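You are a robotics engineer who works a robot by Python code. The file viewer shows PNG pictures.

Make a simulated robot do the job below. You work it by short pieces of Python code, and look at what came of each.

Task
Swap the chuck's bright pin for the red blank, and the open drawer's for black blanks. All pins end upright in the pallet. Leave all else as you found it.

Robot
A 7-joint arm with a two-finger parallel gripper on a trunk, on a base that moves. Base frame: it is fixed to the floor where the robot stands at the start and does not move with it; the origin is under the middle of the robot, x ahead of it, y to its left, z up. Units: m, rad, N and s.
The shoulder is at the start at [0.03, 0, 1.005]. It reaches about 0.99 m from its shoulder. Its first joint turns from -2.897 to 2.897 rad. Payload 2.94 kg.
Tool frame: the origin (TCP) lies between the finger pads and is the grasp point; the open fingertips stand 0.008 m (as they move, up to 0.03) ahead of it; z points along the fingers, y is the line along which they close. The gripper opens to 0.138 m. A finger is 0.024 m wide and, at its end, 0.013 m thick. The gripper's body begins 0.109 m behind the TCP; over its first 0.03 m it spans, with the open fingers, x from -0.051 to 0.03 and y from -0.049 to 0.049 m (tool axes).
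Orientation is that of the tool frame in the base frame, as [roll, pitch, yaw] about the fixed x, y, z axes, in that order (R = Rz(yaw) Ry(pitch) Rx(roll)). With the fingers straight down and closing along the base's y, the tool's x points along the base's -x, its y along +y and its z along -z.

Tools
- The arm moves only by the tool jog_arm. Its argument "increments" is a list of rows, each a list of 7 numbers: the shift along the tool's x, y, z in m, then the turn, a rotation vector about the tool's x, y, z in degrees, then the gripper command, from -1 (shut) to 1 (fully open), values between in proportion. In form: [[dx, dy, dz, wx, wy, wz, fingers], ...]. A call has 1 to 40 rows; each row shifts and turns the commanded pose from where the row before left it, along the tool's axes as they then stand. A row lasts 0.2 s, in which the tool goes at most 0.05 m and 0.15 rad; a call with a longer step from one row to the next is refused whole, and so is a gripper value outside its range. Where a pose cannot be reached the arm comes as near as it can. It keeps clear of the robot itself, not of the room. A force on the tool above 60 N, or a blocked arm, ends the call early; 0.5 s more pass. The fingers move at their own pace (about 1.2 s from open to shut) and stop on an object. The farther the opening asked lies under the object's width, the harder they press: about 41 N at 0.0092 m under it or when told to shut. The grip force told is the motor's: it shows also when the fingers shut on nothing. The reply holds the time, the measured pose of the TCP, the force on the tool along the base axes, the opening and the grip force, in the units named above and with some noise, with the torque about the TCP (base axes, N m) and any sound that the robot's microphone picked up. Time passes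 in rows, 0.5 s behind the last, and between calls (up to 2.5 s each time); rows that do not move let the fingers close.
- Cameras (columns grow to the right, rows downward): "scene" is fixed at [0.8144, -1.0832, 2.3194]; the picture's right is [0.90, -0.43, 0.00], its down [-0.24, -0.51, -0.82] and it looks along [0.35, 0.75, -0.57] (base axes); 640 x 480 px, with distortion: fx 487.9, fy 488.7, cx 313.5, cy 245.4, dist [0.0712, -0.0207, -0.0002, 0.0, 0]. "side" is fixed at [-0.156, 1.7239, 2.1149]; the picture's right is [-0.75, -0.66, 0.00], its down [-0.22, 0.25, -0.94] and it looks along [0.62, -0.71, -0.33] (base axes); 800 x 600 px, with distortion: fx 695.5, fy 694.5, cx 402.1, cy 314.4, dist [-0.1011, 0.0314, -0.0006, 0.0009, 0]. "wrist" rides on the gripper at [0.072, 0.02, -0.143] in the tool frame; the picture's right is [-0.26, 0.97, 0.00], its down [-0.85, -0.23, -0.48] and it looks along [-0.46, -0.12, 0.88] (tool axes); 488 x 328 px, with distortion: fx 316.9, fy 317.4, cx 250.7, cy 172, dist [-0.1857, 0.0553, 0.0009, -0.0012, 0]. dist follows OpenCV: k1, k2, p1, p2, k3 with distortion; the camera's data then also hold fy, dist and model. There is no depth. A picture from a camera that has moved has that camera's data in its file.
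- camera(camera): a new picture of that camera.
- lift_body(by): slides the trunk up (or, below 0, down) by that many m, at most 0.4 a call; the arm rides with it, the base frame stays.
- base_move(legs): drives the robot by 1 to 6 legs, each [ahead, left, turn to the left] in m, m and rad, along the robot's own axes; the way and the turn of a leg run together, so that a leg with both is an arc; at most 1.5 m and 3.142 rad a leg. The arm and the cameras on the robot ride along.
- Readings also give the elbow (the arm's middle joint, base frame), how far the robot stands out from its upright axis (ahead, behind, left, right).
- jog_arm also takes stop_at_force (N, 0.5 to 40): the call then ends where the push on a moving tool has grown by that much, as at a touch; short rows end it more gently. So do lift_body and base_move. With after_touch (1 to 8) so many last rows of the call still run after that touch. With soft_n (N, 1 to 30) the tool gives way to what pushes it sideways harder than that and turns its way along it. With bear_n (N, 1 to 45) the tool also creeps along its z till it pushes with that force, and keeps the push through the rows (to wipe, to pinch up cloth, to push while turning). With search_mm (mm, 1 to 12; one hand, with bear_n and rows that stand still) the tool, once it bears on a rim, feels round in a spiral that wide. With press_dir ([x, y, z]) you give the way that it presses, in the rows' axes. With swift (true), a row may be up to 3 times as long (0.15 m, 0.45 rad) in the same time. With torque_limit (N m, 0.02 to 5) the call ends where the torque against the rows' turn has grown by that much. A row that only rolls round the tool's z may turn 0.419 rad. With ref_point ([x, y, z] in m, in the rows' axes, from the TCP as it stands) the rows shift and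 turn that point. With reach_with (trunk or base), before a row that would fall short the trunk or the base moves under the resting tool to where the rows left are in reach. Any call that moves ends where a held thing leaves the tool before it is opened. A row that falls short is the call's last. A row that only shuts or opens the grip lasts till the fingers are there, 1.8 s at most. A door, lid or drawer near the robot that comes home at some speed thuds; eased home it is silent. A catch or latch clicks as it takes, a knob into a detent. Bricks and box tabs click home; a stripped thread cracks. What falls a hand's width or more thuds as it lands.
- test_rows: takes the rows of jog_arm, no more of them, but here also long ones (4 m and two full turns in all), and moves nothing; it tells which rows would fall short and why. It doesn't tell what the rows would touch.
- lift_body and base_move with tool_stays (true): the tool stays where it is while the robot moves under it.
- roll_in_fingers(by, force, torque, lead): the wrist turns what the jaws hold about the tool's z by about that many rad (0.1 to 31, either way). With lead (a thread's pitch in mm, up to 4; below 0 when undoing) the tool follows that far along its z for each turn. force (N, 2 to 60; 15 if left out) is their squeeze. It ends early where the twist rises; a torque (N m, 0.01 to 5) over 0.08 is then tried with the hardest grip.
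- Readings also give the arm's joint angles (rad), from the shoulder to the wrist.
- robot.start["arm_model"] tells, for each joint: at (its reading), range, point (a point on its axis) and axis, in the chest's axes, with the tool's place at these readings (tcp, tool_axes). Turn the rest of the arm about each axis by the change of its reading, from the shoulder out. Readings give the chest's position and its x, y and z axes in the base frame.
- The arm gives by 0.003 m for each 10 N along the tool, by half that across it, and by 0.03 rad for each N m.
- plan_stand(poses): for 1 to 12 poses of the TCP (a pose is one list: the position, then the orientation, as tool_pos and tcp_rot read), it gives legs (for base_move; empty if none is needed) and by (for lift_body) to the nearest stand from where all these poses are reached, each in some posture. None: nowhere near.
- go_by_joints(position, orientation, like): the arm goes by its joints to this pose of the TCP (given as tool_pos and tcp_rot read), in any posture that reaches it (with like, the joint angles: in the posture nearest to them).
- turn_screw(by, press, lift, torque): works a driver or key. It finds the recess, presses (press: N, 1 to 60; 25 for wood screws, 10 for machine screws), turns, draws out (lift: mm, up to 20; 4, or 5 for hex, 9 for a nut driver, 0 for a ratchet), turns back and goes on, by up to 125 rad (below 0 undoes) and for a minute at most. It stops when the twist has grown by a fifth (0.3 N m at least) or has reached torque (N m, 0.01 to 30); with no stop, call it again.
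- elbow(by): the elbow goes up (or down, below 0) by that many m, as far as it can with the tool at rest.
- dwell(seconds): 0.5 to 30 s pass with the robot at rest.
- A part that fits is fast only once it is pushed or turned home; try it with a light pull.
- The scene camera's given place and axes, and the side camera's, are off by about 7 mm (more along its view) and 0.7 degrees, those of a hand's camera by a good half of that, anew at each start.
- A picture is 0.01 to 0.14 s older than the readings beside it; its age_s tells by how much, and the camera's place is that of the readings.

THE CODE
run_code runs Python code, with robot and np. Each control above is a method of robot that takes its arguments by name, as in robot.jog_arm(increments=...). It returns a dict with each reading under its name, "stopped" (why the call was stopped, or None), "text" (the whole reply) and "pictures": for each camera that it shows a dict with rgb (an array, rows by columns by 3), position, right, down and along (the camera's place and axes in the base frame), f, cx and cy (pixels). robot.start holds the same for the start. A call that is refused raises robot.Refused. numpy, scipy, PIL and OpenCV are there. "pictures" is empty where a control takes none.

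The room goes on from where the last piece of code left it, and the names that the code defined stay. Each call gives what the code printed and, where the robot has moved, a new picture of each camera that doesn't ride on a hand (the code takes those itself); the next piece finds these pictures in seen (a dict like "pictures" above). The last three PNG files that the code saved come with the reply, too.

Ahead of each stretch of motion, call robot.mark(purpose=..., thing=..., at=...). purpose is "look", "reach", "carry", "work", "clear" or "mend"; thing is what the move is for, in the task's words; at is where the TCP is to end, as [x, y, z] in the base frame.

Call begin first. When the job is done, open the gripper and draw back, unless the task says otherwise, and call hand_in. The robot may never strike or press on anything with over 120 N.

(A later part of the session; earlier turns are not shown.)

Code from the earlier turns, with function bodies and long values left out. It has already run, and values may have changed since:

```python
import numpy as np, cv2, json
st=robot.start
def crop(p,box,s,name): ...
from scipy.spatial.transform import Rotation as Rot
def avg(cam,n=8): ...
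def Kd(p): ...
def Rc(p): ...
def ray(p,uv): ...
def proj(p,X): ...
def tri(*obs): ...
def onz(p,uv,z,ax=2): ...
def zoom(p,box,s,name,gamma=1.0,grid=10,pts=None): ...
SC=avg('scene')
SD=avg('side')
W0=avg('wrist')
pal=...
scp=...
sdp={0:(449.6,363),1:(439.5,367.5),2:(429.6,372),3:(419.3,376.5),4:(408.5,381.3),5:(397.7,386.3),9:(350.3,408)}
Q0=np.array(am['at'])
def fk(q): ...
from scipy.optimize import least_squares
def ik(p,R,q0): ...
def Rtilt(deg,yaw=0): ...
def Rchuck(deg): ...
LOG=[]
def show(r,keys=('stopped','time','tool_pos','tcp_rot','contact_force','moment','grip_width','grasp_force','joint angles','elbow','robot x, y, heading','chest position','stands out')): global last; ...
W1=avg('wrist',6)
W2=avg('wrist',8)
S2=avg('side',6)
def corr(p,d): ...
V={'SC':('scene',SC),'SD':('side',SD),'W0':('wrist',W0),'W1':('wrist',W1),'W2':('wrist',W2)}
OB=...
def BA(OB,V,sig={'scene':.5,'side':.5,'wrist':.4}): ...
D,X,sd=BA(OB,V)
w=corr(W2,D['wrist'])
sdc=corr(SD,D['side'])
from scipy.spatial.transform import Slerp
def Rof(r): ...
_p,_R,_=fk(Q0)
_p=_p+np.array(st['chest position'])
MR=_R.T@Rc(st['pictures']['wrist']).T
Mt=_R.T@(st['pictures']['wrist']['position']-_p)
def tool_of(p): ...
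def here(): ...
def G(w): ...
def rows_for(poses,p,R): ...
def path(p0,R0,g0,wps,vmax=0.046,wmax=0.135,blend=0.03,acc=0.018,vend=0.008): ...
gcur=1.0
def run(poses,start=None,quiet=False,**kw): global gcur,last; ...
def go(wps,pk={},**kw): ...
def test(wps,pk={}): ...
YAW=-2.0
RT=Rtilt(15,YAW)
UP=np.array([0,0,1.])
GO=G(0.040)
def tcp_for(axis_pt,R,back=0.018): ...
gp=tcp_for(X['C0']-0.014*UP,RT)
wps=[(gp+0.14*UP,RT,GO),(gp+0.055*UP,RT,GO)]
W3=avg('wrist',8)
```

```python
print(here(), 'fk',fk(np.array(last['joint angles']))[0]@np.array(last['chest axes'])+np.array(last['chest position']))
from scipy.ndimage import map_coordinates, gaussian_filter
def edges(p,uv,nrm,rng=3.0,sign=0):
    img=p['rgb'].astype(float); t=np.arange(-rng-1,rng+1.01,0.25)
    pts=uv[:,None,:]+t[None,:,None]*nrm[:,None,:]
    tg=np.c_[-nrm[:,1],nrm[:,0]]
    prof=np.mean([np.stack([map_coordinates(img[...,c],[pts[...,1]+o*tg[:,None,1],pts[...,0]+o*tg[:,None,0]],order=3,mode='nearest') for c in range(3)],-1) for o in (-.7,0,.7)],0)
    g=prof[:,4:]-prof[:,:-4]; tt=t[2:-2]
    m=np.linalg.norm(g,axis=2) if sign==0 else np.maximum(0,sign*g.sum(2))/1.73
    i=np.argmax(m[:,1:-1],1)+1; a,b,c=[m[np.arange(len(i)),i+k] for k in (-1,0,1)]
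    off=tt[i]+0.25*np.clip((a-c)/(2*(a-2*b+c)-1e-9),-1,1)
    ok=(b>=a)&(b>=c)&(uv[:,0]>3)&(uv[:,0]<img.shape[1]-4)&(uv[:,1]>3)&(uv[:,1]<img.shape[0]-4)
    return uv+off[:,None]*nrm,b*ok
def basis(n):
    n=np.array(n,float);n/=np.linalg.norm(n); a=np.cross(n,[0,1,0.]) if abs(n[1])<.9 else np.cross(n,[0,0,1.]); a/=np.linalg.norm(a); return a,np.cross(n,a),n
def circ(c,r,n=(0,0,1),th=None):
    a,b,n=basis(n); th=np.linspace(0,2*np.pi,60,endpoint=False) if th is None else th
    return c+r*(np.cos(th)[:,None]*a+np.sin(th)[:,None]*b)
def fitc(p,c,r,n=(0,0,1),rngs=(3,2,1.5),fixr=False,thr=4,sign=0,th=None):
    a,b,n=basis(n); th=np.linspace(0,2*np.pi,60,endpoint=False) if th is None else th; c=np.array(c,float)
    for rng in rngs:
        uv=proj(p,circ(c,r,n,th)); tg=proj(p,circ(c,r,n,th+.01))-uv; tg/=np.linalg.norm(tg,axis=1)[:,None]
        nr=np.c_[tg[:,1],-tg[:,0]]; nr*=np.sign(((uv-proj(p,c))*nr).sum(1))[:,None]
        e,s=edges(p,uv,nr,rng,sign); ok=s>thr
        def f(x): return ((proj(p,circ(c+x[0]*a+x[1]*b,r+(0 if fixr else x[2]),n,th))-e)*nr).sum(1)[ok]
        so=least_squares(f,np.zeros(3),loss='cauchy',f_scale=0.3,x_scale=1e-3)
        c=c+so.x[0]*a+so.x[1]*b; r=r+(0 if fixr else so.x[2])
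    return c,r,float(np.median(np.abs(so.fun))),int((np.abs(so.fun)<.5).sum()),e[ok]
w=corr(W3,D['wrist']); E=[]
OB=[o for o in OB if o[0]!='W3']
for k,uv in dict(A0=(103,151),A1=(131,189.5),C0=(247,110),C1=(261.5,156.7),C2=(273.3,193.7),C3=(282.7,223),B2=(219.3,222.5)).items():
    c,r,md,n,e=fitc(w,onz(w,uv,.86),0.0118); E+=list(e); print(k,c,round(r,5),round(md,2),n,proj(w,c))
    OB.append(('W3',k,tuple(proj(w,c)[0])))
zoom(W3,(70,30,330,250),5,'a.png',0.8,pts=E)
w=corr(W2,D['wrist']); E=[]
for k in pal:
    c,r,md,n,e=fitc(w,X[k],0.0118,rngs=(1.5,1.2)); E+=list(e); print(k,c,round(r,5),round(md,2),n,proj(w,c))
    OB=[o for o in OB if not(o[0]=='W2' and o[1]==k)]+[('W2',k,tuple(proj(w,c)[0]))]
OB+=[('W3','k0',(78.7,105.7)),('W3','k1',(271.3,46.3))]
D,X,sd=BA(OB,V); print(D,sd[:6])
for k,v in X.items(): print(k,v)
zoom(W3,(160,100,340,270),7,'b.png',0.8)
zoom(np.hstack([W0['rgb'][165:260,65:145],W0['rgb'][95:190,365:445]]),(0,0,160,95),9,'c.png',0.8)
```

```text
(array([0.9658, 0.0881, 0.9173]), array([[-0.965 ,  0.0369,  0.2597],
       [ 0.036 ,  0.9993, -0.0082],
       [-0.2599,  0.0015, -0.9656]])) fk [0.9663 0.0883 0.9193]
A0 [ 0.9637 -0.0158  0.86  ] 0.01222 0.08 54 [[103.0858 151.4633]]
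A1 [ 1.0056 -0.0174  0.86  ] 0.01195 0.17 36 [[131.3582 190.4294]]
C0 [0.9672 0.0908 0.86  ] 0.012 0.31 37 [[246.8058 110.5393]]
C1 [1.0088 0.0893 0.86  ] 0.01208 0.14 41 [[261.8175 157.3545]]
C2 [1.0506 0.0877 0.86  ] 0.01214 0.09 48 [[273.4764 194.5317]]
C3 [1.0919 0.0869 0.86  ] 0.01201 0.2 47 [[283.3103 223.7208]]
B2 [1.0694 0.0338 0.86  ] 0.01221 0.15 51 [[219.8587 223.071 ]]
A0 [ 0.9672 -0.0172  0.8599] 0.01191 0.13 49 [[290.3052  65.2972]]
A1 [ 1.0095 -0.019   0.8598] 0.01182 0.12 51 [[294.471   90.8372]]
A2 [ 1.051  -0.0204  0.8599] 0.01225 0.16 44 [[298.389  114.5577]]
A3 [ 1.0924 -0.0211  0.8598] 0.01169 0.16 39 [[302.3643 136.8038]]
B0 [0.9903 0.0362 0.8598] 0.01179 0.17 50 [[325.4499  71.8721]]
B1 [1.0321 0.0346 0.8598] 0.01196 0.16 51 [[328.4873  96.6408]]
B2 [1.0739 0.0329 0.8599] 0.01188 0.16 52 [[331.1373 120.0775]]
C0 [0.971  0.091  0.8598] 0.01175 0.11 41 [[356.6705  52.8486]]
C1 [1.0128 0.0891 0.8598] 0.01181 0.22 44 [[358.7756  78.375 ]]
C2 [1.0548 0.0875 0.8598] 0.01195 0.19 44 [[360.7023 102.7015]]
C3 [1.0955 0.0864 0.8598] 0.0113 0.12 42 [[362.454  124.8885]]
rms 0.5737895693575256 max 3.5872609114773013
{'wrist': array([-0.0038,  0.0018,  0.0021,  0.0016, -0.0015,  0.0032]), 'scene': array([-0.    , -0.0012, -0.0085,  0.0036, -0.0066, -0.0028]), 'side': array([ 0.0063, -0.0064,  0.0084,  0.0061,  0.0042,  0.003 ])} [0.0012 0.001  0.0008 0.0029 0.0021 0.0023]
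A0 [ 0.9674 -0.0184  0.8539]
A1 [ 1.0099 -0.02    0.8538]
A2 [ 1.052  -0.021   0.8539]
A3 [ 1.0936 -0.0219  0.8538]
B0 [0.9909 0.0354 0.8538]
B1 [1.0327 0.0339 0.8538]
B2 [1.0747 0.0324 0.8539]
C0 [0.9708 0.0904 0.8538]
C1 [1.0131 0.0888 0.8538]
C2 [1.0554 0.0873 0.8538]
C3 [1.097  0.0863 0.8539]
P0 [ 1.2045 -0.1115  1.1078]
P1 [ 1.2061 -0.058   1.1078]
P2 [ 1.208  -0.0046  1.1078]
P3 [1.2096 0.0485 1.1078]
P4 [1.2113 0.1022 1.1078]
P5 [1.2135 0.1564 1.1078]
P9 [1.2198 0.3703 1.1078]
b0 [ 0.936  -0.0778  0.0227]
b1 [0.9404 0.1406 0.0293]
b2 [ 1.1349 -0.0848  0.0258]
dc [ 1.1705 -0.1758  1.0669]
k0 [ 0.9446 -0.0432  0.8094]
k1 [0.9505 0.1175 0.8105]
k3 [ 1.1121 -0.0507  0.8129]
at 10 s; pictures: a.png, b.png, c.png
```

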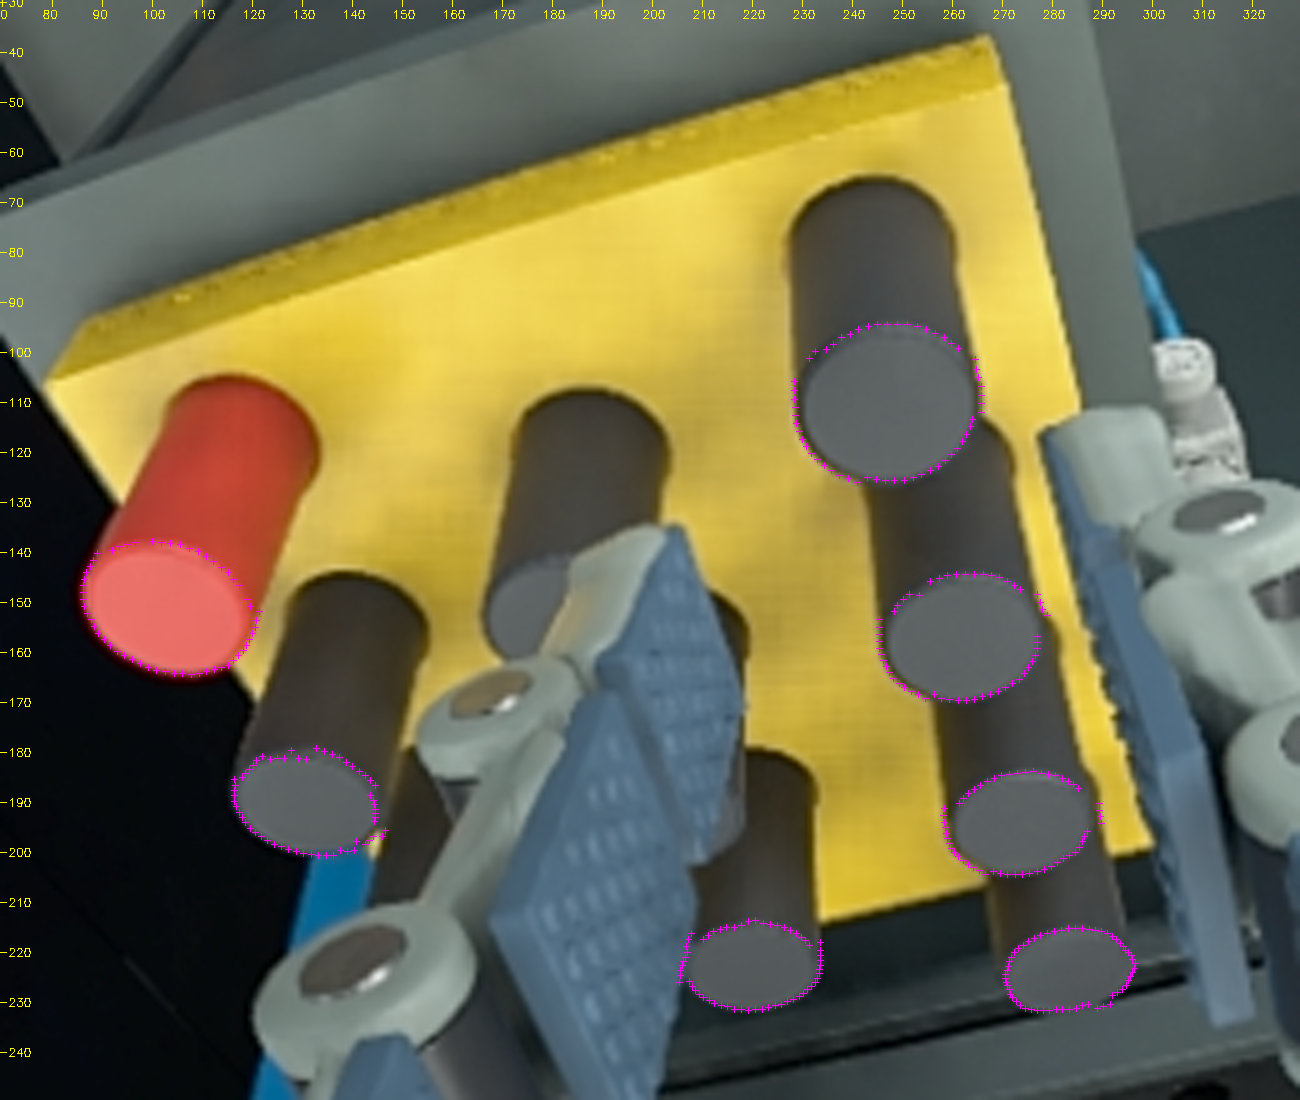

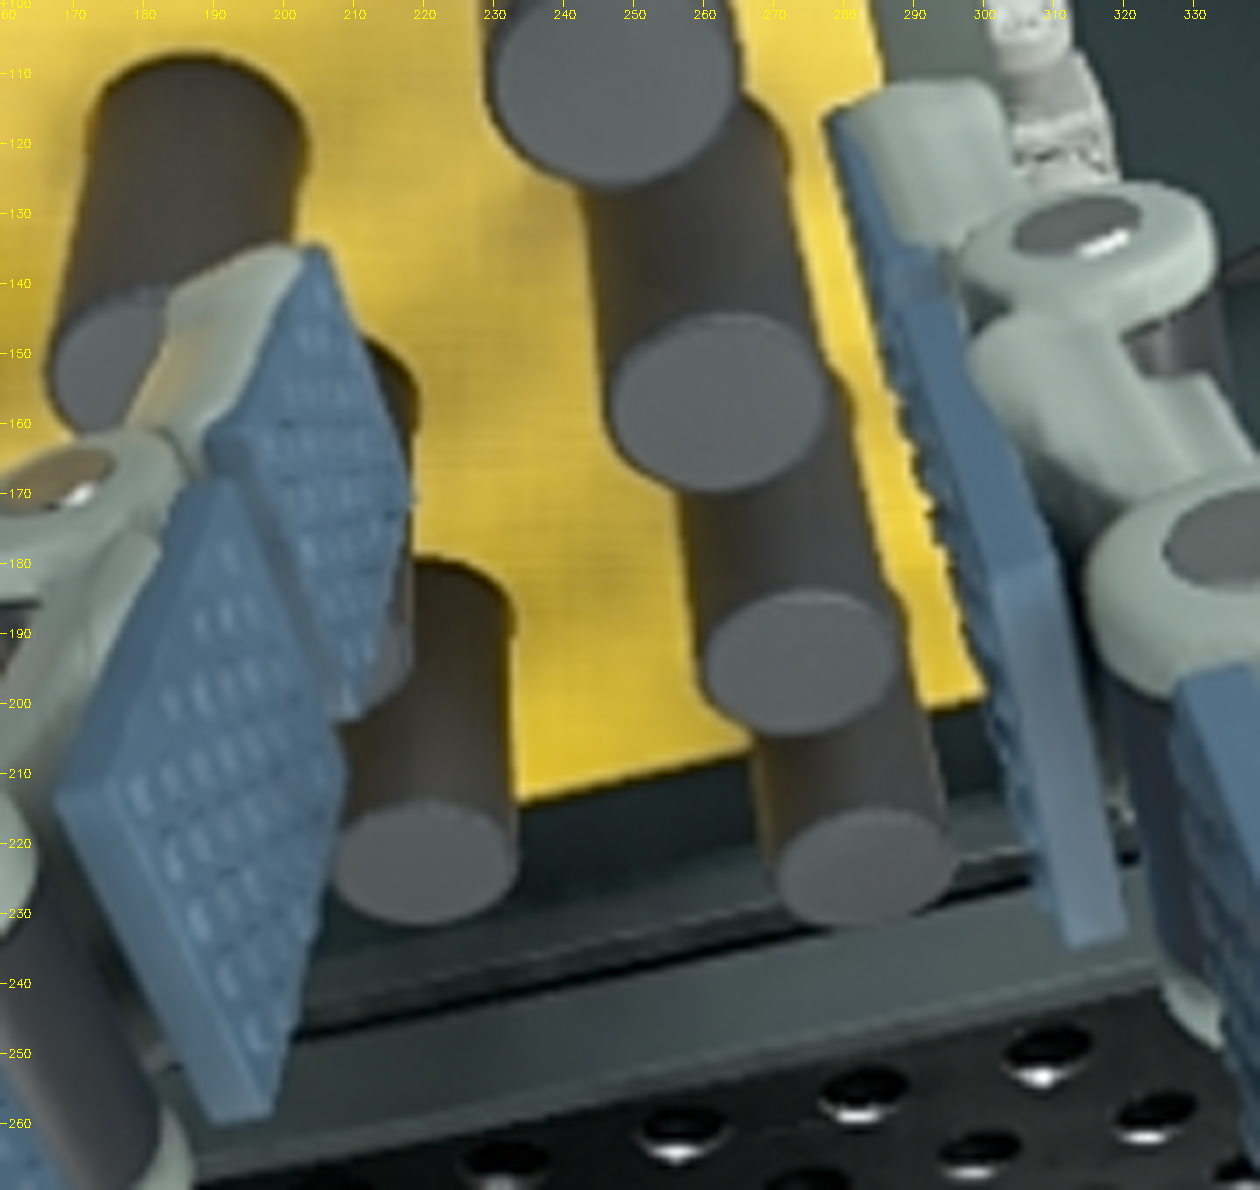

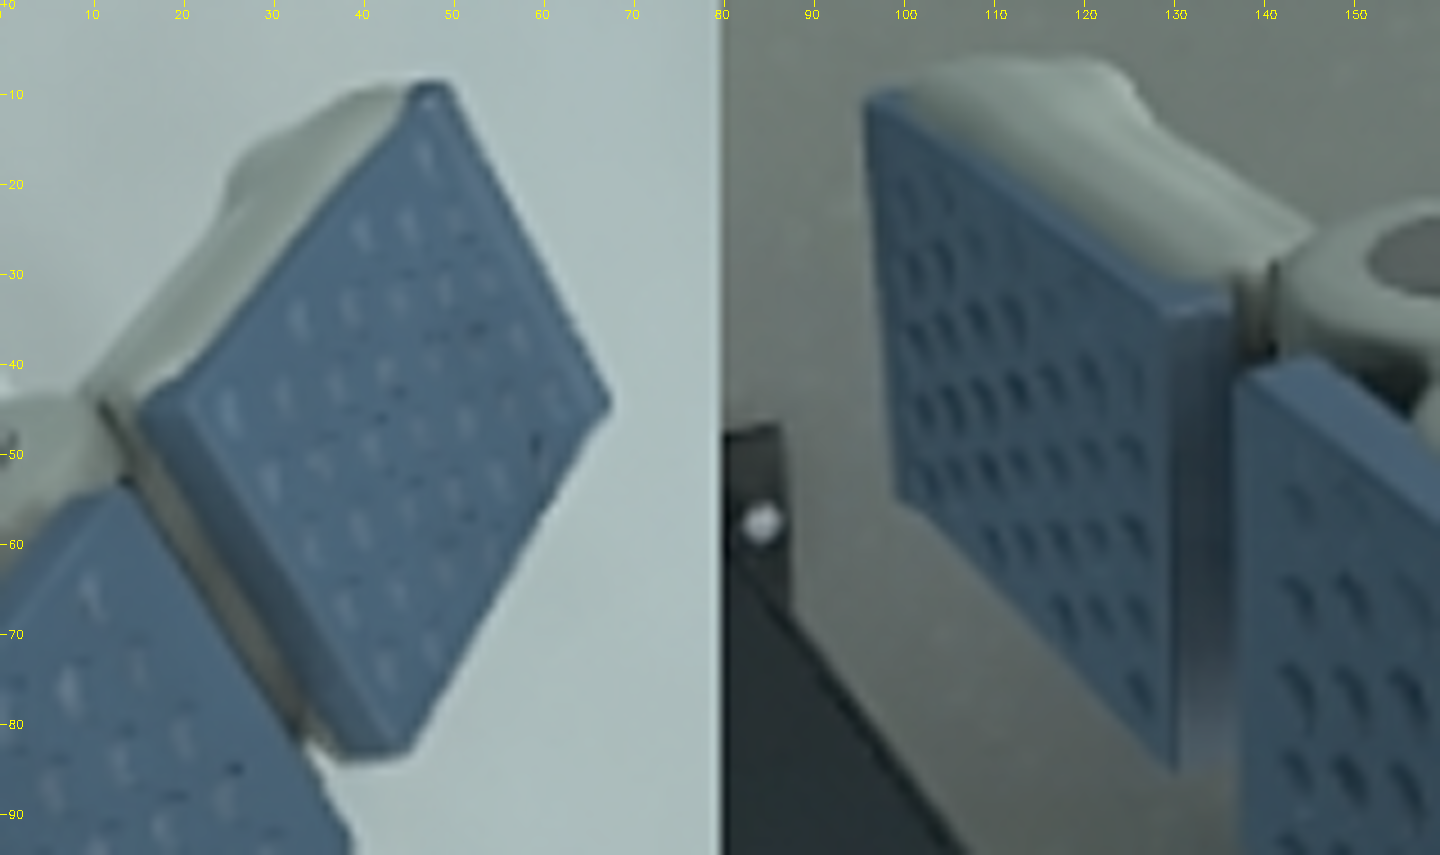

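```python
TC=dict(W0); TC['position']=Mt.copy(); TC['right'],TC['down'],TC['along']=MR.T
FO=[(0,-1,1,0,(114.5,173.8)),(0,-1,-1,0,(132.7,209.5)),(0,-1,1,1,(85,207)),(0,-1,-1,1,(110,248.5)),(0,1,1,0,(380.3,105.7)),(0,1,-1,0,(384,150)),(0,1,1,1,(414,129)),(0,1,-1,1,(415,180.5)),
(1,-1,1,0,(205.5,134.5)),(1,-1,-1,0,(218.7,171)),(1,-1,1,1,(194.5,161.5)),(1,-1,-1,1,(211,201.5)),(1,1,1,0,(277,116))]
def fres(d,y):
    a,z0,z1,L,dw=y
    P=[(sx*a,sy*([0.1379,0.0396][o]/2+dw),[z0,z1][o]-b*L) for o,sy,sx,b,uv in FO]
    return np.r_[((proj(corr(TC,d),P)-np.array([f[4] for f in FO]))/0.6).ravel(),(a-.012)/.001,(z0-.008)/.001,dw/.001]
s=least_squares(lambda x:np.r_[fres(x[:6],x[6:]),x[:3]/.005,x[3:6]/.003],np.r_[np.zeros(6),.012,.008,.028,.027,0],x_scale=1e-3); print(s.x,s.fun.round(1))
def BA(OB,V,sig={'scene':.5,'side':.5,'wrist':.3},ps=(0.0008,0.0005),groups=None):
    from collections import Counter
    cnt=Counter(o[1] for o in OB); ob=[o for o in OB if cnt[o[1]]>1]
    names=sorted({o[1] for o in ob}); X0=np.array([tri(*[(V[v][1],uv) for v,k,uv in ob if k==n])[0] for n in names])
    cams=['wrist','scene','side']; pr=np.r_[[.005]*3,[.003]*3,[.009]*3,[.007]*3,[.009]*3,[.007]*3]
    by={v:([names.index(o[1]) for o in ob if o[0]==v],np.array([o[2] for o in ob if o[0]==v])) for v in V if any(o[0]==v for o in ob)}
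    wv=[v for v in by if V[v][0]=='wrist']; n0=23+6*len(wv); pv=np.tile(np.r_[[ps[0]]*3,[ps[1]]*3],len(wv))
    groups=groups or (list(pal),['P%d'%i for i in range(10)],[k for k in names if k[0]=='H'])
    def f(x):
        X=x[n0:].reshape(-1,3);r=[x[:18]/pr,fres(x[:6],x[18:23]),x[23:n0]/pv]
        for v,(ix,uv) in by.items():
            c=cams.index(V[v][0]); d=x[6*c:6*c+6]
            if v in wv: j=23+6*wv.index(v); d=d+x[j:j+6]
            r.append(((proj(corr(V[v][1],d),X[ix])-uv)/sig[V[v][0]]).ravel())
        for grp in groups:
            z=X[[names.index(k) for k in grp if k in names],2]
            if len(z): r.append((z-z.mean())/0.0002)
        return np.concatenate(r)
    s=least_squares(f,np.r_[np.zeros(18),.012,.008,.028,.027,0,np.zeros(6*len(wv)),X0.ravel()],loss='soft_l1',f_scale=2,x_scale=0.01)
    sd=np.sqrt(np.diag(np.linalg.inv(s.jac.T@s.jac)))
    print('rms',np.sqrt(np.mean(s.fun**2)),'max',np.abs(s.fun).max(),'finger',s.x[18:23])
    Dv={v:s.x[23+6*i:29+6*i] for i,v in enumerate(wv)}
    return {**{c:s.x[6*i:6*i+6] for i,c in enumerate(cams)},**Dv},dict(zip(names,s.x[n0:].reshape(-1,3))),sd
D,X,sd=BA(OB,V); print(D,sd[:6])
for k,v in X.items(): print(k,v)
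```

```text
[-0.0136  0.0017  0.0016  0.0019  0.0021  0.0085  0.0118  0.0073  0.0285  0.0337  0.0011] [-1.7 -1.6 -1.1 -1.2  0.9  2.5 -0.1  0.3  1.2 -1.1  1.7 -1.8 -2.7  0.9 -1.7  1.3 -0.6  0.1 -1.  -0.1  1.8 -1.2  1.3  1.6  2.3 -0.7 -0.2 -0.7  1.1 -2.7  0.3
  0.3  0.6  0.7  2.8]
rms 0.7924828244830527 max 3.593611395403353 finger [0.0118 0.0072 0.028  0.0332 0.0009]
{'wrist': array([-0.0045,  0.0004,  0.0002,  0.0018,  0.0007,  0.009 ]), 'scene': array([-0.0001, -0.0041, -0.01  ,  0.0039, -0.0039,  0.0008]), 'side': array([ 0.0064, -0.0058,  0.0063,  0.0053,  0.0053,  0.0076]), 'W0': array([-0.0005, -0.0003,  0.0002,  0.0001, -0.0002, -0.0001]), 'W1': array([ 0.0006, -0.0001, -0.0001,  0.0001,  0.0001,  0.    ]), 'W2': array([ 0.0007,  0.0003, -0.0003, -0.0003,  0.0003,  0.    ]), 'W3': array([-0.0004,  0.0001,  0.0002,  0.0001, -0.0003, -0.    ])} [0.0017 0.0015 0.0012 0.0003 0.0006 0.0013]
A0 [ 0.9723 -0.0188  0.8509]
A1 [ 1.0147 -0.0205  0.8508]
A2 [ 1.0566 -0.0217  0.8509]
A3 [ 1.0982 -0.0225  0.8509]
B0 [0.9958 0.0349 0.8508]
B1 [1.0375 0.0333 0.8508]
B2 [1.0795 0.0317 0.8509]
C0 [0.9759 0.0897 0.8509]
C1 [1.0181 0.0882 0.8508]
C2 [1.0604 0.0866 0.8509]
C3 [1.1019 0.0856 0.8509]
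P0 [ 1.2085 -0.1126  1.1046]
P1 [ 1.2103 -0.0593  1.1046]
P2 [ 1.2123 -0.0059  1.1046]
P3 [1.2141 0.0471 1.1046]
P4 [1.2159 0.1007 1.1046]
P5 [1.2184 0.1549 1.1046]
P9 [1.2254 0.3683 1.1046]
b0 [ 0.9415 -0.0763  0.0169]
b1 [0.9461 0.1425 0.024 ]
b2 [ 1.1406 -0.0835  0.02  ]
dc [ 1.1746 -0.1766  1.0638]
k0 [ 0.9496 -0.0435  0.8064]
k1 [0.9555 0.117  0.8077]
k3 [ 1.1167 -0.0512  0.8099]
at 10 s; pictures: none, as the robot has not moved
```

```python
gp=tcp_for(X['C0']-0.014*UP,RT); print(gp)
robot.mark(purpose='reach',thing='black blank in the pallet',at=gp.tolist())
go([(gp+0.035*UP,RT,GO),(gp,RT,GO)],pk=dict(acc=0.012,vend=0.005))
W4=avg('wrist',8); V['W4']=('wrist',W4); print(last['tool_pos'])
zoom(W4,(0,0,488,328),3,'a.png',0.8,grid=20,pts=proj(corr(W4,D['wrist']),np.vstack([circ(X[k],.0125) for k in pal])))
```

```text
[0.9712 0.0899 0.8542]
t 11.3 n 5 p [0.9725 0.0905 0.8554] err mm [1.3 0.6 1.2] deg [-0.09 -0.14 -0.07] F [0.0, -0.5, -0.3] M [-0.02, -0.03, 0.01] w 0.0396 0.0 ["joints allow a turn about the tool's z of: [5.061, -4.887]"]
   q [0.183, 0.641, 0.07, 2.405, 0.122, -0.168, -0.202] elbow [0.8323, 0.0885, 1.4619] chest [0.5629, 0.1249, 1.1955]
[0.9734, 0.0911, 0.8553]
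at 11 s; pictures: scene, side, a.png
```

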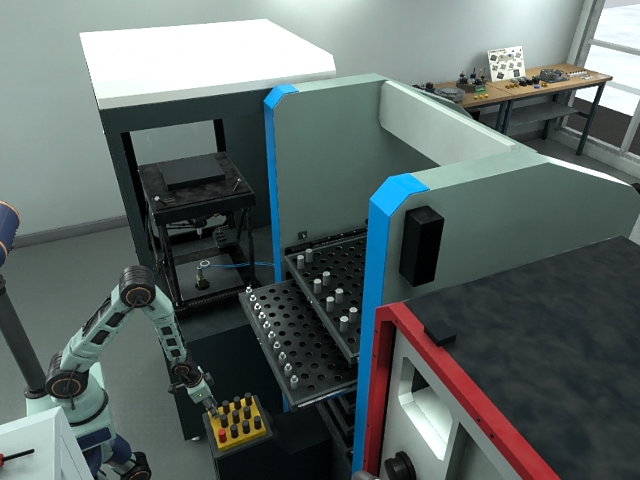

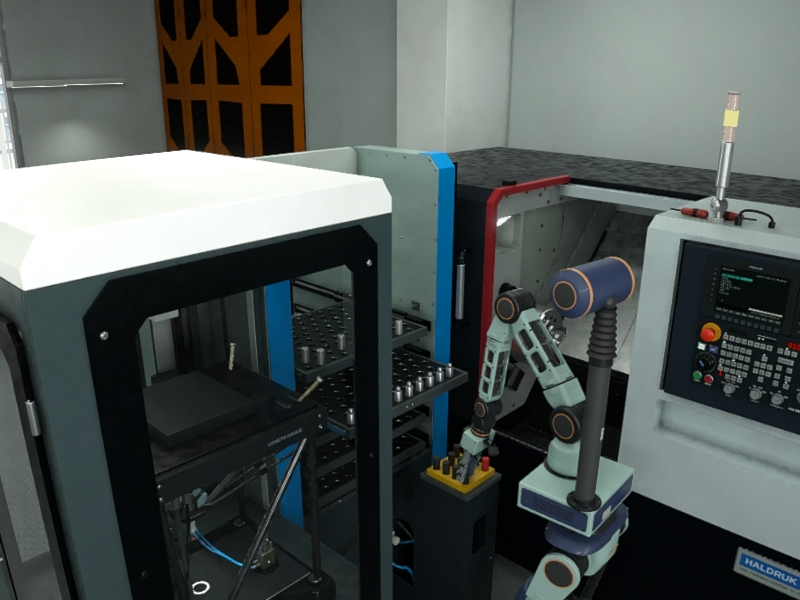

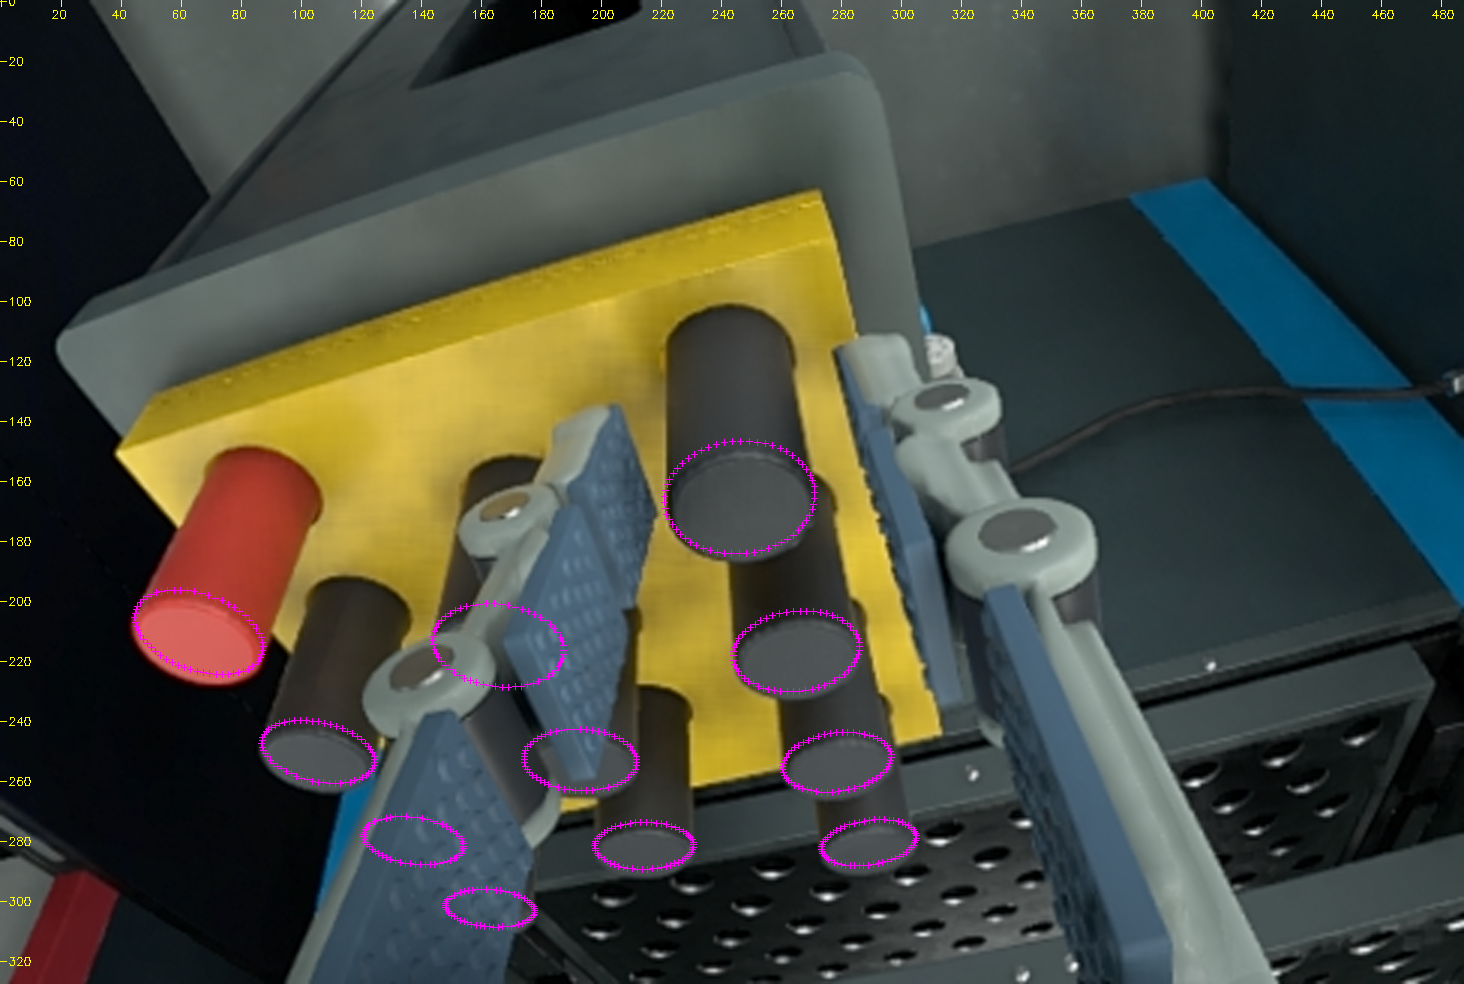

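```python
w=corr(W4,D['wrist']); E=[]
OB=[o for o in OB if o[0]!='W4']
for k,uv in dict(A0=(66,214),A1=(105.5,253),C0=(245.3,168.5),C1=(264.5,219),C2=(278,255.3),C3=(288.7,281.7),B2=(213.7,282.5)).items():
    c,r,md,n,e=fitc(w,onz(w,uv,.851),0.0123,rngs=(2,1.5)); E+=list(e); print(k,c,round(r,5),round(md,2),n,proj(w,c))
    OB.append(('W4',k,tuple(proj(w,c)[0])))
OB+=[('W4','k0',(38,150.5)),('W4','k1',(277.3,78))]
D,X,sd=BA(OB,V,ps=(0.001,0.0008)); print(D,sd[:6])
for k in ['A0','A3','C0','C3','P0','P9','k0','k1']: print(k,X[k])
p,R=tool_of(W4); w=corr(W4,D['wrist']+D['W4']); wt=corr(TC,D['wrist'])
Xc=(X['C0']-w['position'])@Rc(w).T; print('in tool',Xc@Rc(wt)+wt['position'],'planned',RT.T@(0.014*UP)+[0,0,.018])
zoom(W4,(30,90,330,300),4,'a.png',0.8,pts=E)
```

```text
A0 [ 0.9743 -0.021   0.851 ] 0.01277 0.17 56 [[ 65.2186 214.0906]]
A1 [ 1.0174 -0.0226  0.851 ] 0.0128 0.22 38 [[105.3221 253.4482]]
C0 [0.9779 0.0893 0.851 ] 0.01239 0.21 40 [[246.571  169.5933]]
C1 [1.0206 0.0879 0.851 ] 0.01256 0.09 49 [[265.6387 220.0935]]
C2 [1.0634 0.0863 0.851 ] 0.01257 0.24 49 [[279.1568 256.4694]]
C3 [1.1066 0.0847 0.851 ] 0.01274 0.21 52 [[289.2903 283.6294]]
B2 [1.0833 0.0305 0.851 ] 0.01253 0.12 48 [[214.5787 284.3575]]
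rms 0.7969682212388527 max 3.7097736066491414 finger [0.0118 0.0072 0.0281 0.0332 0.001 ]
{'wrist': array([-0.0048, -0.    , -0.0003,  0.0017,  0.0007,  0.0089]), 'scene': array([-0.0002, -0.0042, -0.0107,  0.004 , -0.0038,  0.0011]), 'side': array([ 0.0062, -0.0059,  0.0063,  0.0052,  0.0052,  0.0078]), 'W0': array([-0.0004, -0.0004,  0.0001,  0.0001, -0.0002, -0.0002]), 'W1': array([ 0.0008, -0.0001, -0.0001,  0.0001,  0.0004, -0.    ]), 'W2': array([ 0.0009,  0.0002, -0.0004, -0.0005,  0.0005, -0.0002]), 'W3': array([-0.0002,  0.0002,  0.0012,  0.0002,  0.0002, -0.0004]), 'W4': array([-0.0005,  0.    , -0.001 , -0.    , -0.0011,  0.0005])} [0.0018 0.0016 0.0013 0.0003 0.0006 0.0013]
A0 [ 0.9723 -0.0189  0.8514]
A3 [ 1.0983 -0.0225  0.8514]
C0 [0.976  0.0898 0.8514]
C3 [1.1022 0.0855 0.8515]
P0 [ 1.2085 -0.1128  1.105 ]
P9 [1.2256 0.3681 1.105 ]
k0 [ 0.9496 -0.0433  0.8079]
k1 [0.9554 0.1168 0.8082]
in tool [-0.0031 -0.0007  0.0037] planned [-0.0036  0.      0.0045]
at 11 s; pictures: a.png
```

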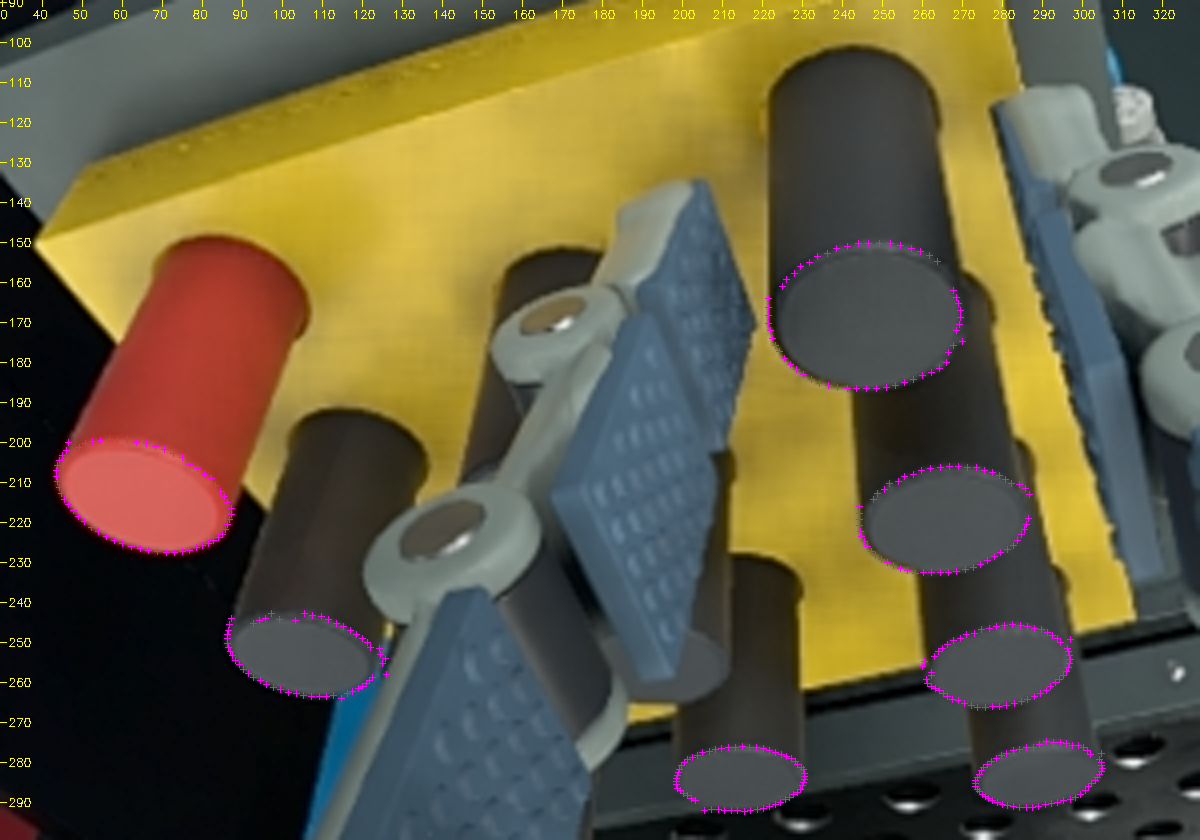

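```python
GC=G(0.014)
def still(g,n=1,**kw):
    global gcur,last
    r=robot.jog_arm(increments=[[0,0,0,0,0,0,g]]*n,**kw); last=r; gcur=g
    p2,R2=here(); LOG.append((r['time'],p2,R2,r))
    print('t',r['time'],'p',p2,r['tool_pos'],'F',r['contact_force'],'M',r['moment'],'w',r['grip_width'],r['grasp_force'],r['stopped'],r['text'].split('chest axes')[1].split('\n')[1:])
    return r
robot.mark(purpose='reach',thing='black blank in the pallet',at=gp.tolist())
still(GC)
W5=avg('wrist',8); V['W5']=('wrist',W5)
w=corr(W5,D['wrist']); E=[]
for k,uv in dict(A0=(66,214),A1=(105.5,253),C0=(246.5,169.5),C1=(264.5,219),C2=(278,255.3),C3=(288.7,281.7),B2=(213.7,282.5)).items():
    c,r,md,n,e=fitc(w,onz(w,uv,.851),0.0123,rngs=(2,1.5)); E+=list(e); print(k,c,round(r,5),round(md,2),n,proj(w,c))
zoom(W5,(30,60,360,300),4,'a.png',0.8,pts=E)
```

```text
t 12.1 p [0.9726 0.0904 0.8556] [0.9735, 0.0909, 0.8555] F [-0.2, -0.2, -0.3] M [0.02, 0.02, 0.0] w 0.0248 40.5 None []
A0 [ 0.9742 -0.021   0.851 ] 0.01275 0.15 57 [[ 65.3449 213.7779]]
A1 [ 1.0172 -0.0226  0.851 ] 0.01275 0.2 44 [[105.4183 253.1393]]
C0 [0.9781 0.0893 0.851 ] 0.01206 0.34 39 [[246.7009 169.4575]]
C1 [1.0206 0.0878 0.851 ] 0.0125 0.19 47 [[265.5879 219.7004]]
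C2 [1.0634 0.0863 0.851 ] 0.01254 0.24 51 [[279.2956 256.0479]]
C3 [1.1066 0.0848 0.851 ] 0.0127 0.17 57 [[289.4182 283.2558]]
B2 [1.0834 0.0306 0.851 ] 0.01251 0.24 43 [[214.8268 284.1144]]
at 12 s; pictures: scene, side, a.png
```

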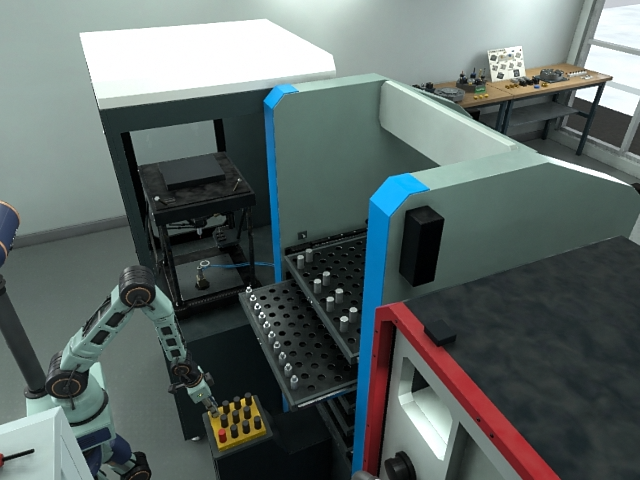

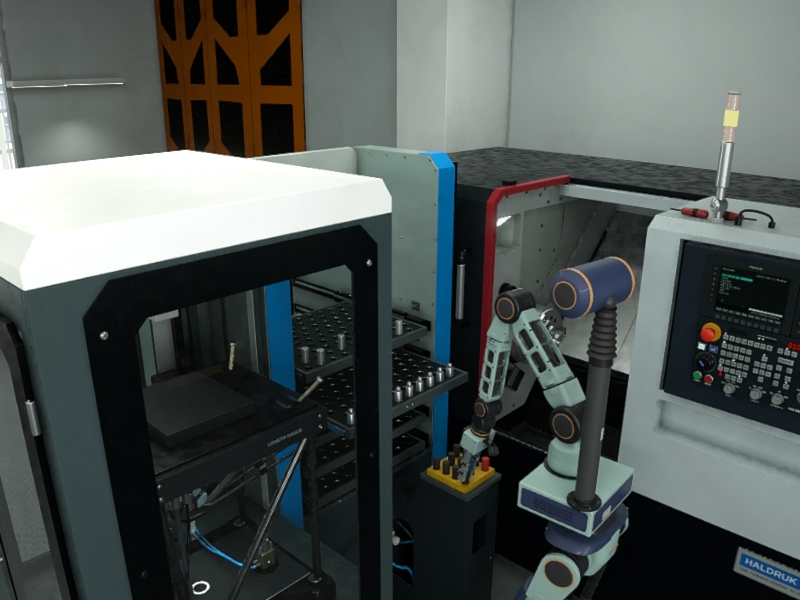

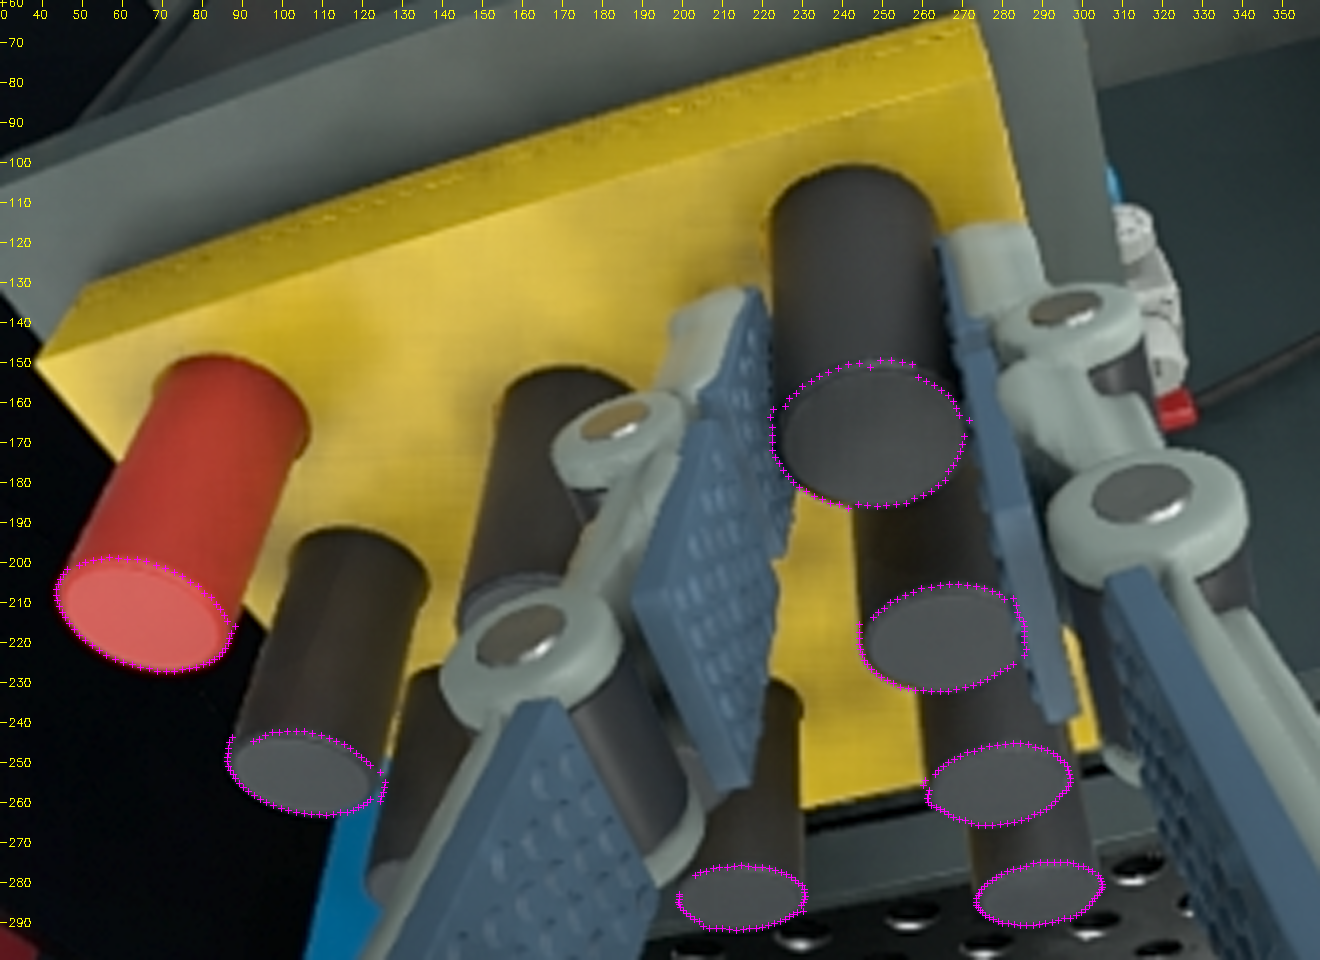

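```python
print(np.degrees(Rot.from_matrix(Rof(last)@here()[1].T).as_rotvec()))
for t,p,R,r in LOG: print(t,(np.array(r['tool_pos'])-p)*1e3,np.degrees(Rot.from_matrix(Rof(r)@R.T).as_rotvec()).round(2))
h2s=[(310.5,387),(303.8,375.5),(298,364),(292,353),(286.5,342.5)]; h2w=[(259.5,304.7),(295.7,299),(332,292.7),(368,286),(403,278.5)]
h3w=[(282.3,320.7),(316.5,315.3),(350.7,309.5),(384.3,302.3),(417.3,295.7)]; h3s=[(320.7,376.7),(314,365),(308,354),(301.8,343.7),(296.3,333.5)]
OB=[o for o in OB if o[1][0]!='H']
for i in range(5): OB+=[('SC','H2_%d'%i,h2s[i]),('W2','H2_%d'%i,h2w[i]),('SC','H3_%d'%i,h3s[i]),('W2','H3_%d'%i,h3w[i])]
D,X,sd=BA(OB,V,ps=(0.001,0.0008)); print(D['wrist'])
for k in X:
    if k[0] in 'HP' or k=='C0': print(k,X[k])
w=corr(W2,D['wrist']+D['W2']); zp=X['H2_1'][2]
pts=np.vstack([circ(X[k],.013) for k in X if k[0]=='H']+[circ(np.r_[X['P%d'%i][:2],zz],.0125) for i in range(5) for zz in (zp,1.105-.013)])
zoom(W2,(240,230,470,328),6,'c.png',0.8,pts=proj(w,pts[::2]))
```

```text
[ 0.1052  0.0437 -0.1266]
9.9 [1.5737 0.6485 0.2105] [-0.05 -0.06 -0.09]
11.3 [ 0.9031  0.6264 -0.0974] [ 0.12  0.01 -0.14]
12.1 [ 0.9388  0.5116 -0.0517] [ 0.11  0.04 -0.13]
rms 0.7429433259132215 max 3.728213466021752 finger [0.0118 0.0072 0.0281 0.0332 0.001 ]
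[-0.0047 -0.0001 -0.0004  0.0017  0.0007  0.0089]
C0 [0.976  0.0898 0.8514]
H2_0 [ 1.2536 -0.142   1.0583]
H2_1 [ 1.2551 -0.0882  1.0583]
H2_2 [ 1.257  -0.0347  1.0583]
H2_3 [1.259  0.0185 1.0583]
H2_4 [1.2604 0.0713 1.0583]
H3_0 [ 1.3013 -0.117   1.0583]
H3_1 [ 1.3031 -0.0635  1.0583]
H3_2 [ 1.3057 -0.0102  1.0583]
H3_3 [1.3061 0.0428 1.0583]
H3_4 [1.3091 0.096  1.0583]
P0 [ 1.2084 -0.1128  1.1051]
P1 [ 1.2102 -0.0595  1.1051]
P2 [ 1.2124 -0.0061  1.1051]
P3 [1.2142 0.0469 1.1051]
P4 [1.216  0.1005 1.1051]
P5 [1.2185 0.1548 1.1051]
P9 [1.2254 0.3682 1.1051]
at 12 s; pictures: c.png
```

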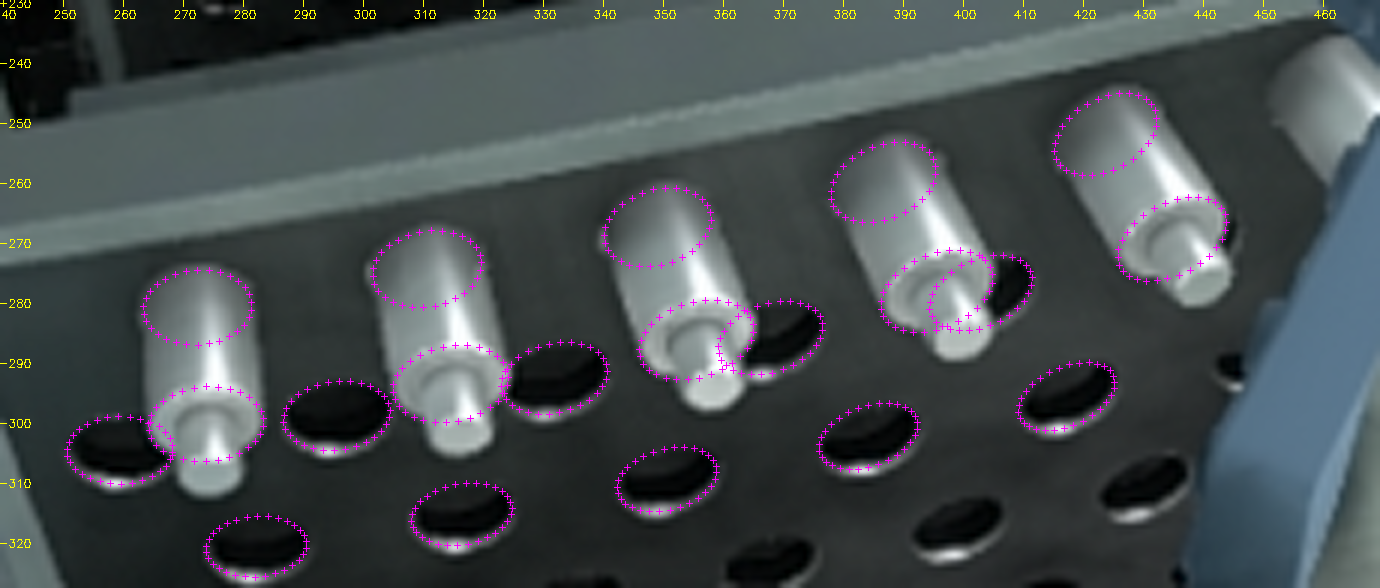

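```python
p0,R0=here()
HB=X['H2_1'].copy()
tg=tcp_for(HB+(0.047-0.014)*UP,RT); print(tg)
hv=tg+0.05*UP
wps=[(p0+0.11*UP,RT,GC,0.05),(np.array([1.11,-0.02,1.21]),RT,GC,0.07),(np.r_[tg[:2],1.215],RT,GC,0.04),(hv,RT,GC)]
test(wps)
robot.mark(purpose='carry',thing='black blank to a spare drawer hole',at=tg.tolist())
go(wps,pk=dict(acc=0.011,vend=0.005))
W6=avg('wrist',8); V['W6']=('wrist',W6)
w=corr(W6,D['wrist'])
pts=np.vstack([circ(X[k],.013) for k in X if k[0]=='H']+[circ(np.r_[X['P%d'%i][:2],zz],rr) for i in range(5) for zz,rr in ((1.105,.007),(1.105-.013,.0125))])
zoom(W6,(0,0,488,328),3,'a.png',0.7,grid=20,pts=proj(w,pts[::3]))
```

```text
[ 1.2504 -0.088   1.1087]
every row is in reach
t 16.3 n 18 p [ 1.2513 -0.0845  1.1589] err mm [0.9 3.5 0.3] deg [ 0.08  0.18 -0.11] F [-0.3, -0.7, -1.5] M [0.0, -0.01, -0.01] w 0.0248 40.3 ["joints allow a turn about the tool's z of: [3.665, -2.967]"]
   q [0.321, 0.761, -0.072, 0.935, 0.141, 1.203, -0.349] elbow [0.8526, 0.043, 1.4315] chest [0.5631, 0.1248, 1.1955]
at 16 s; pictures: scene, side, a.png
```

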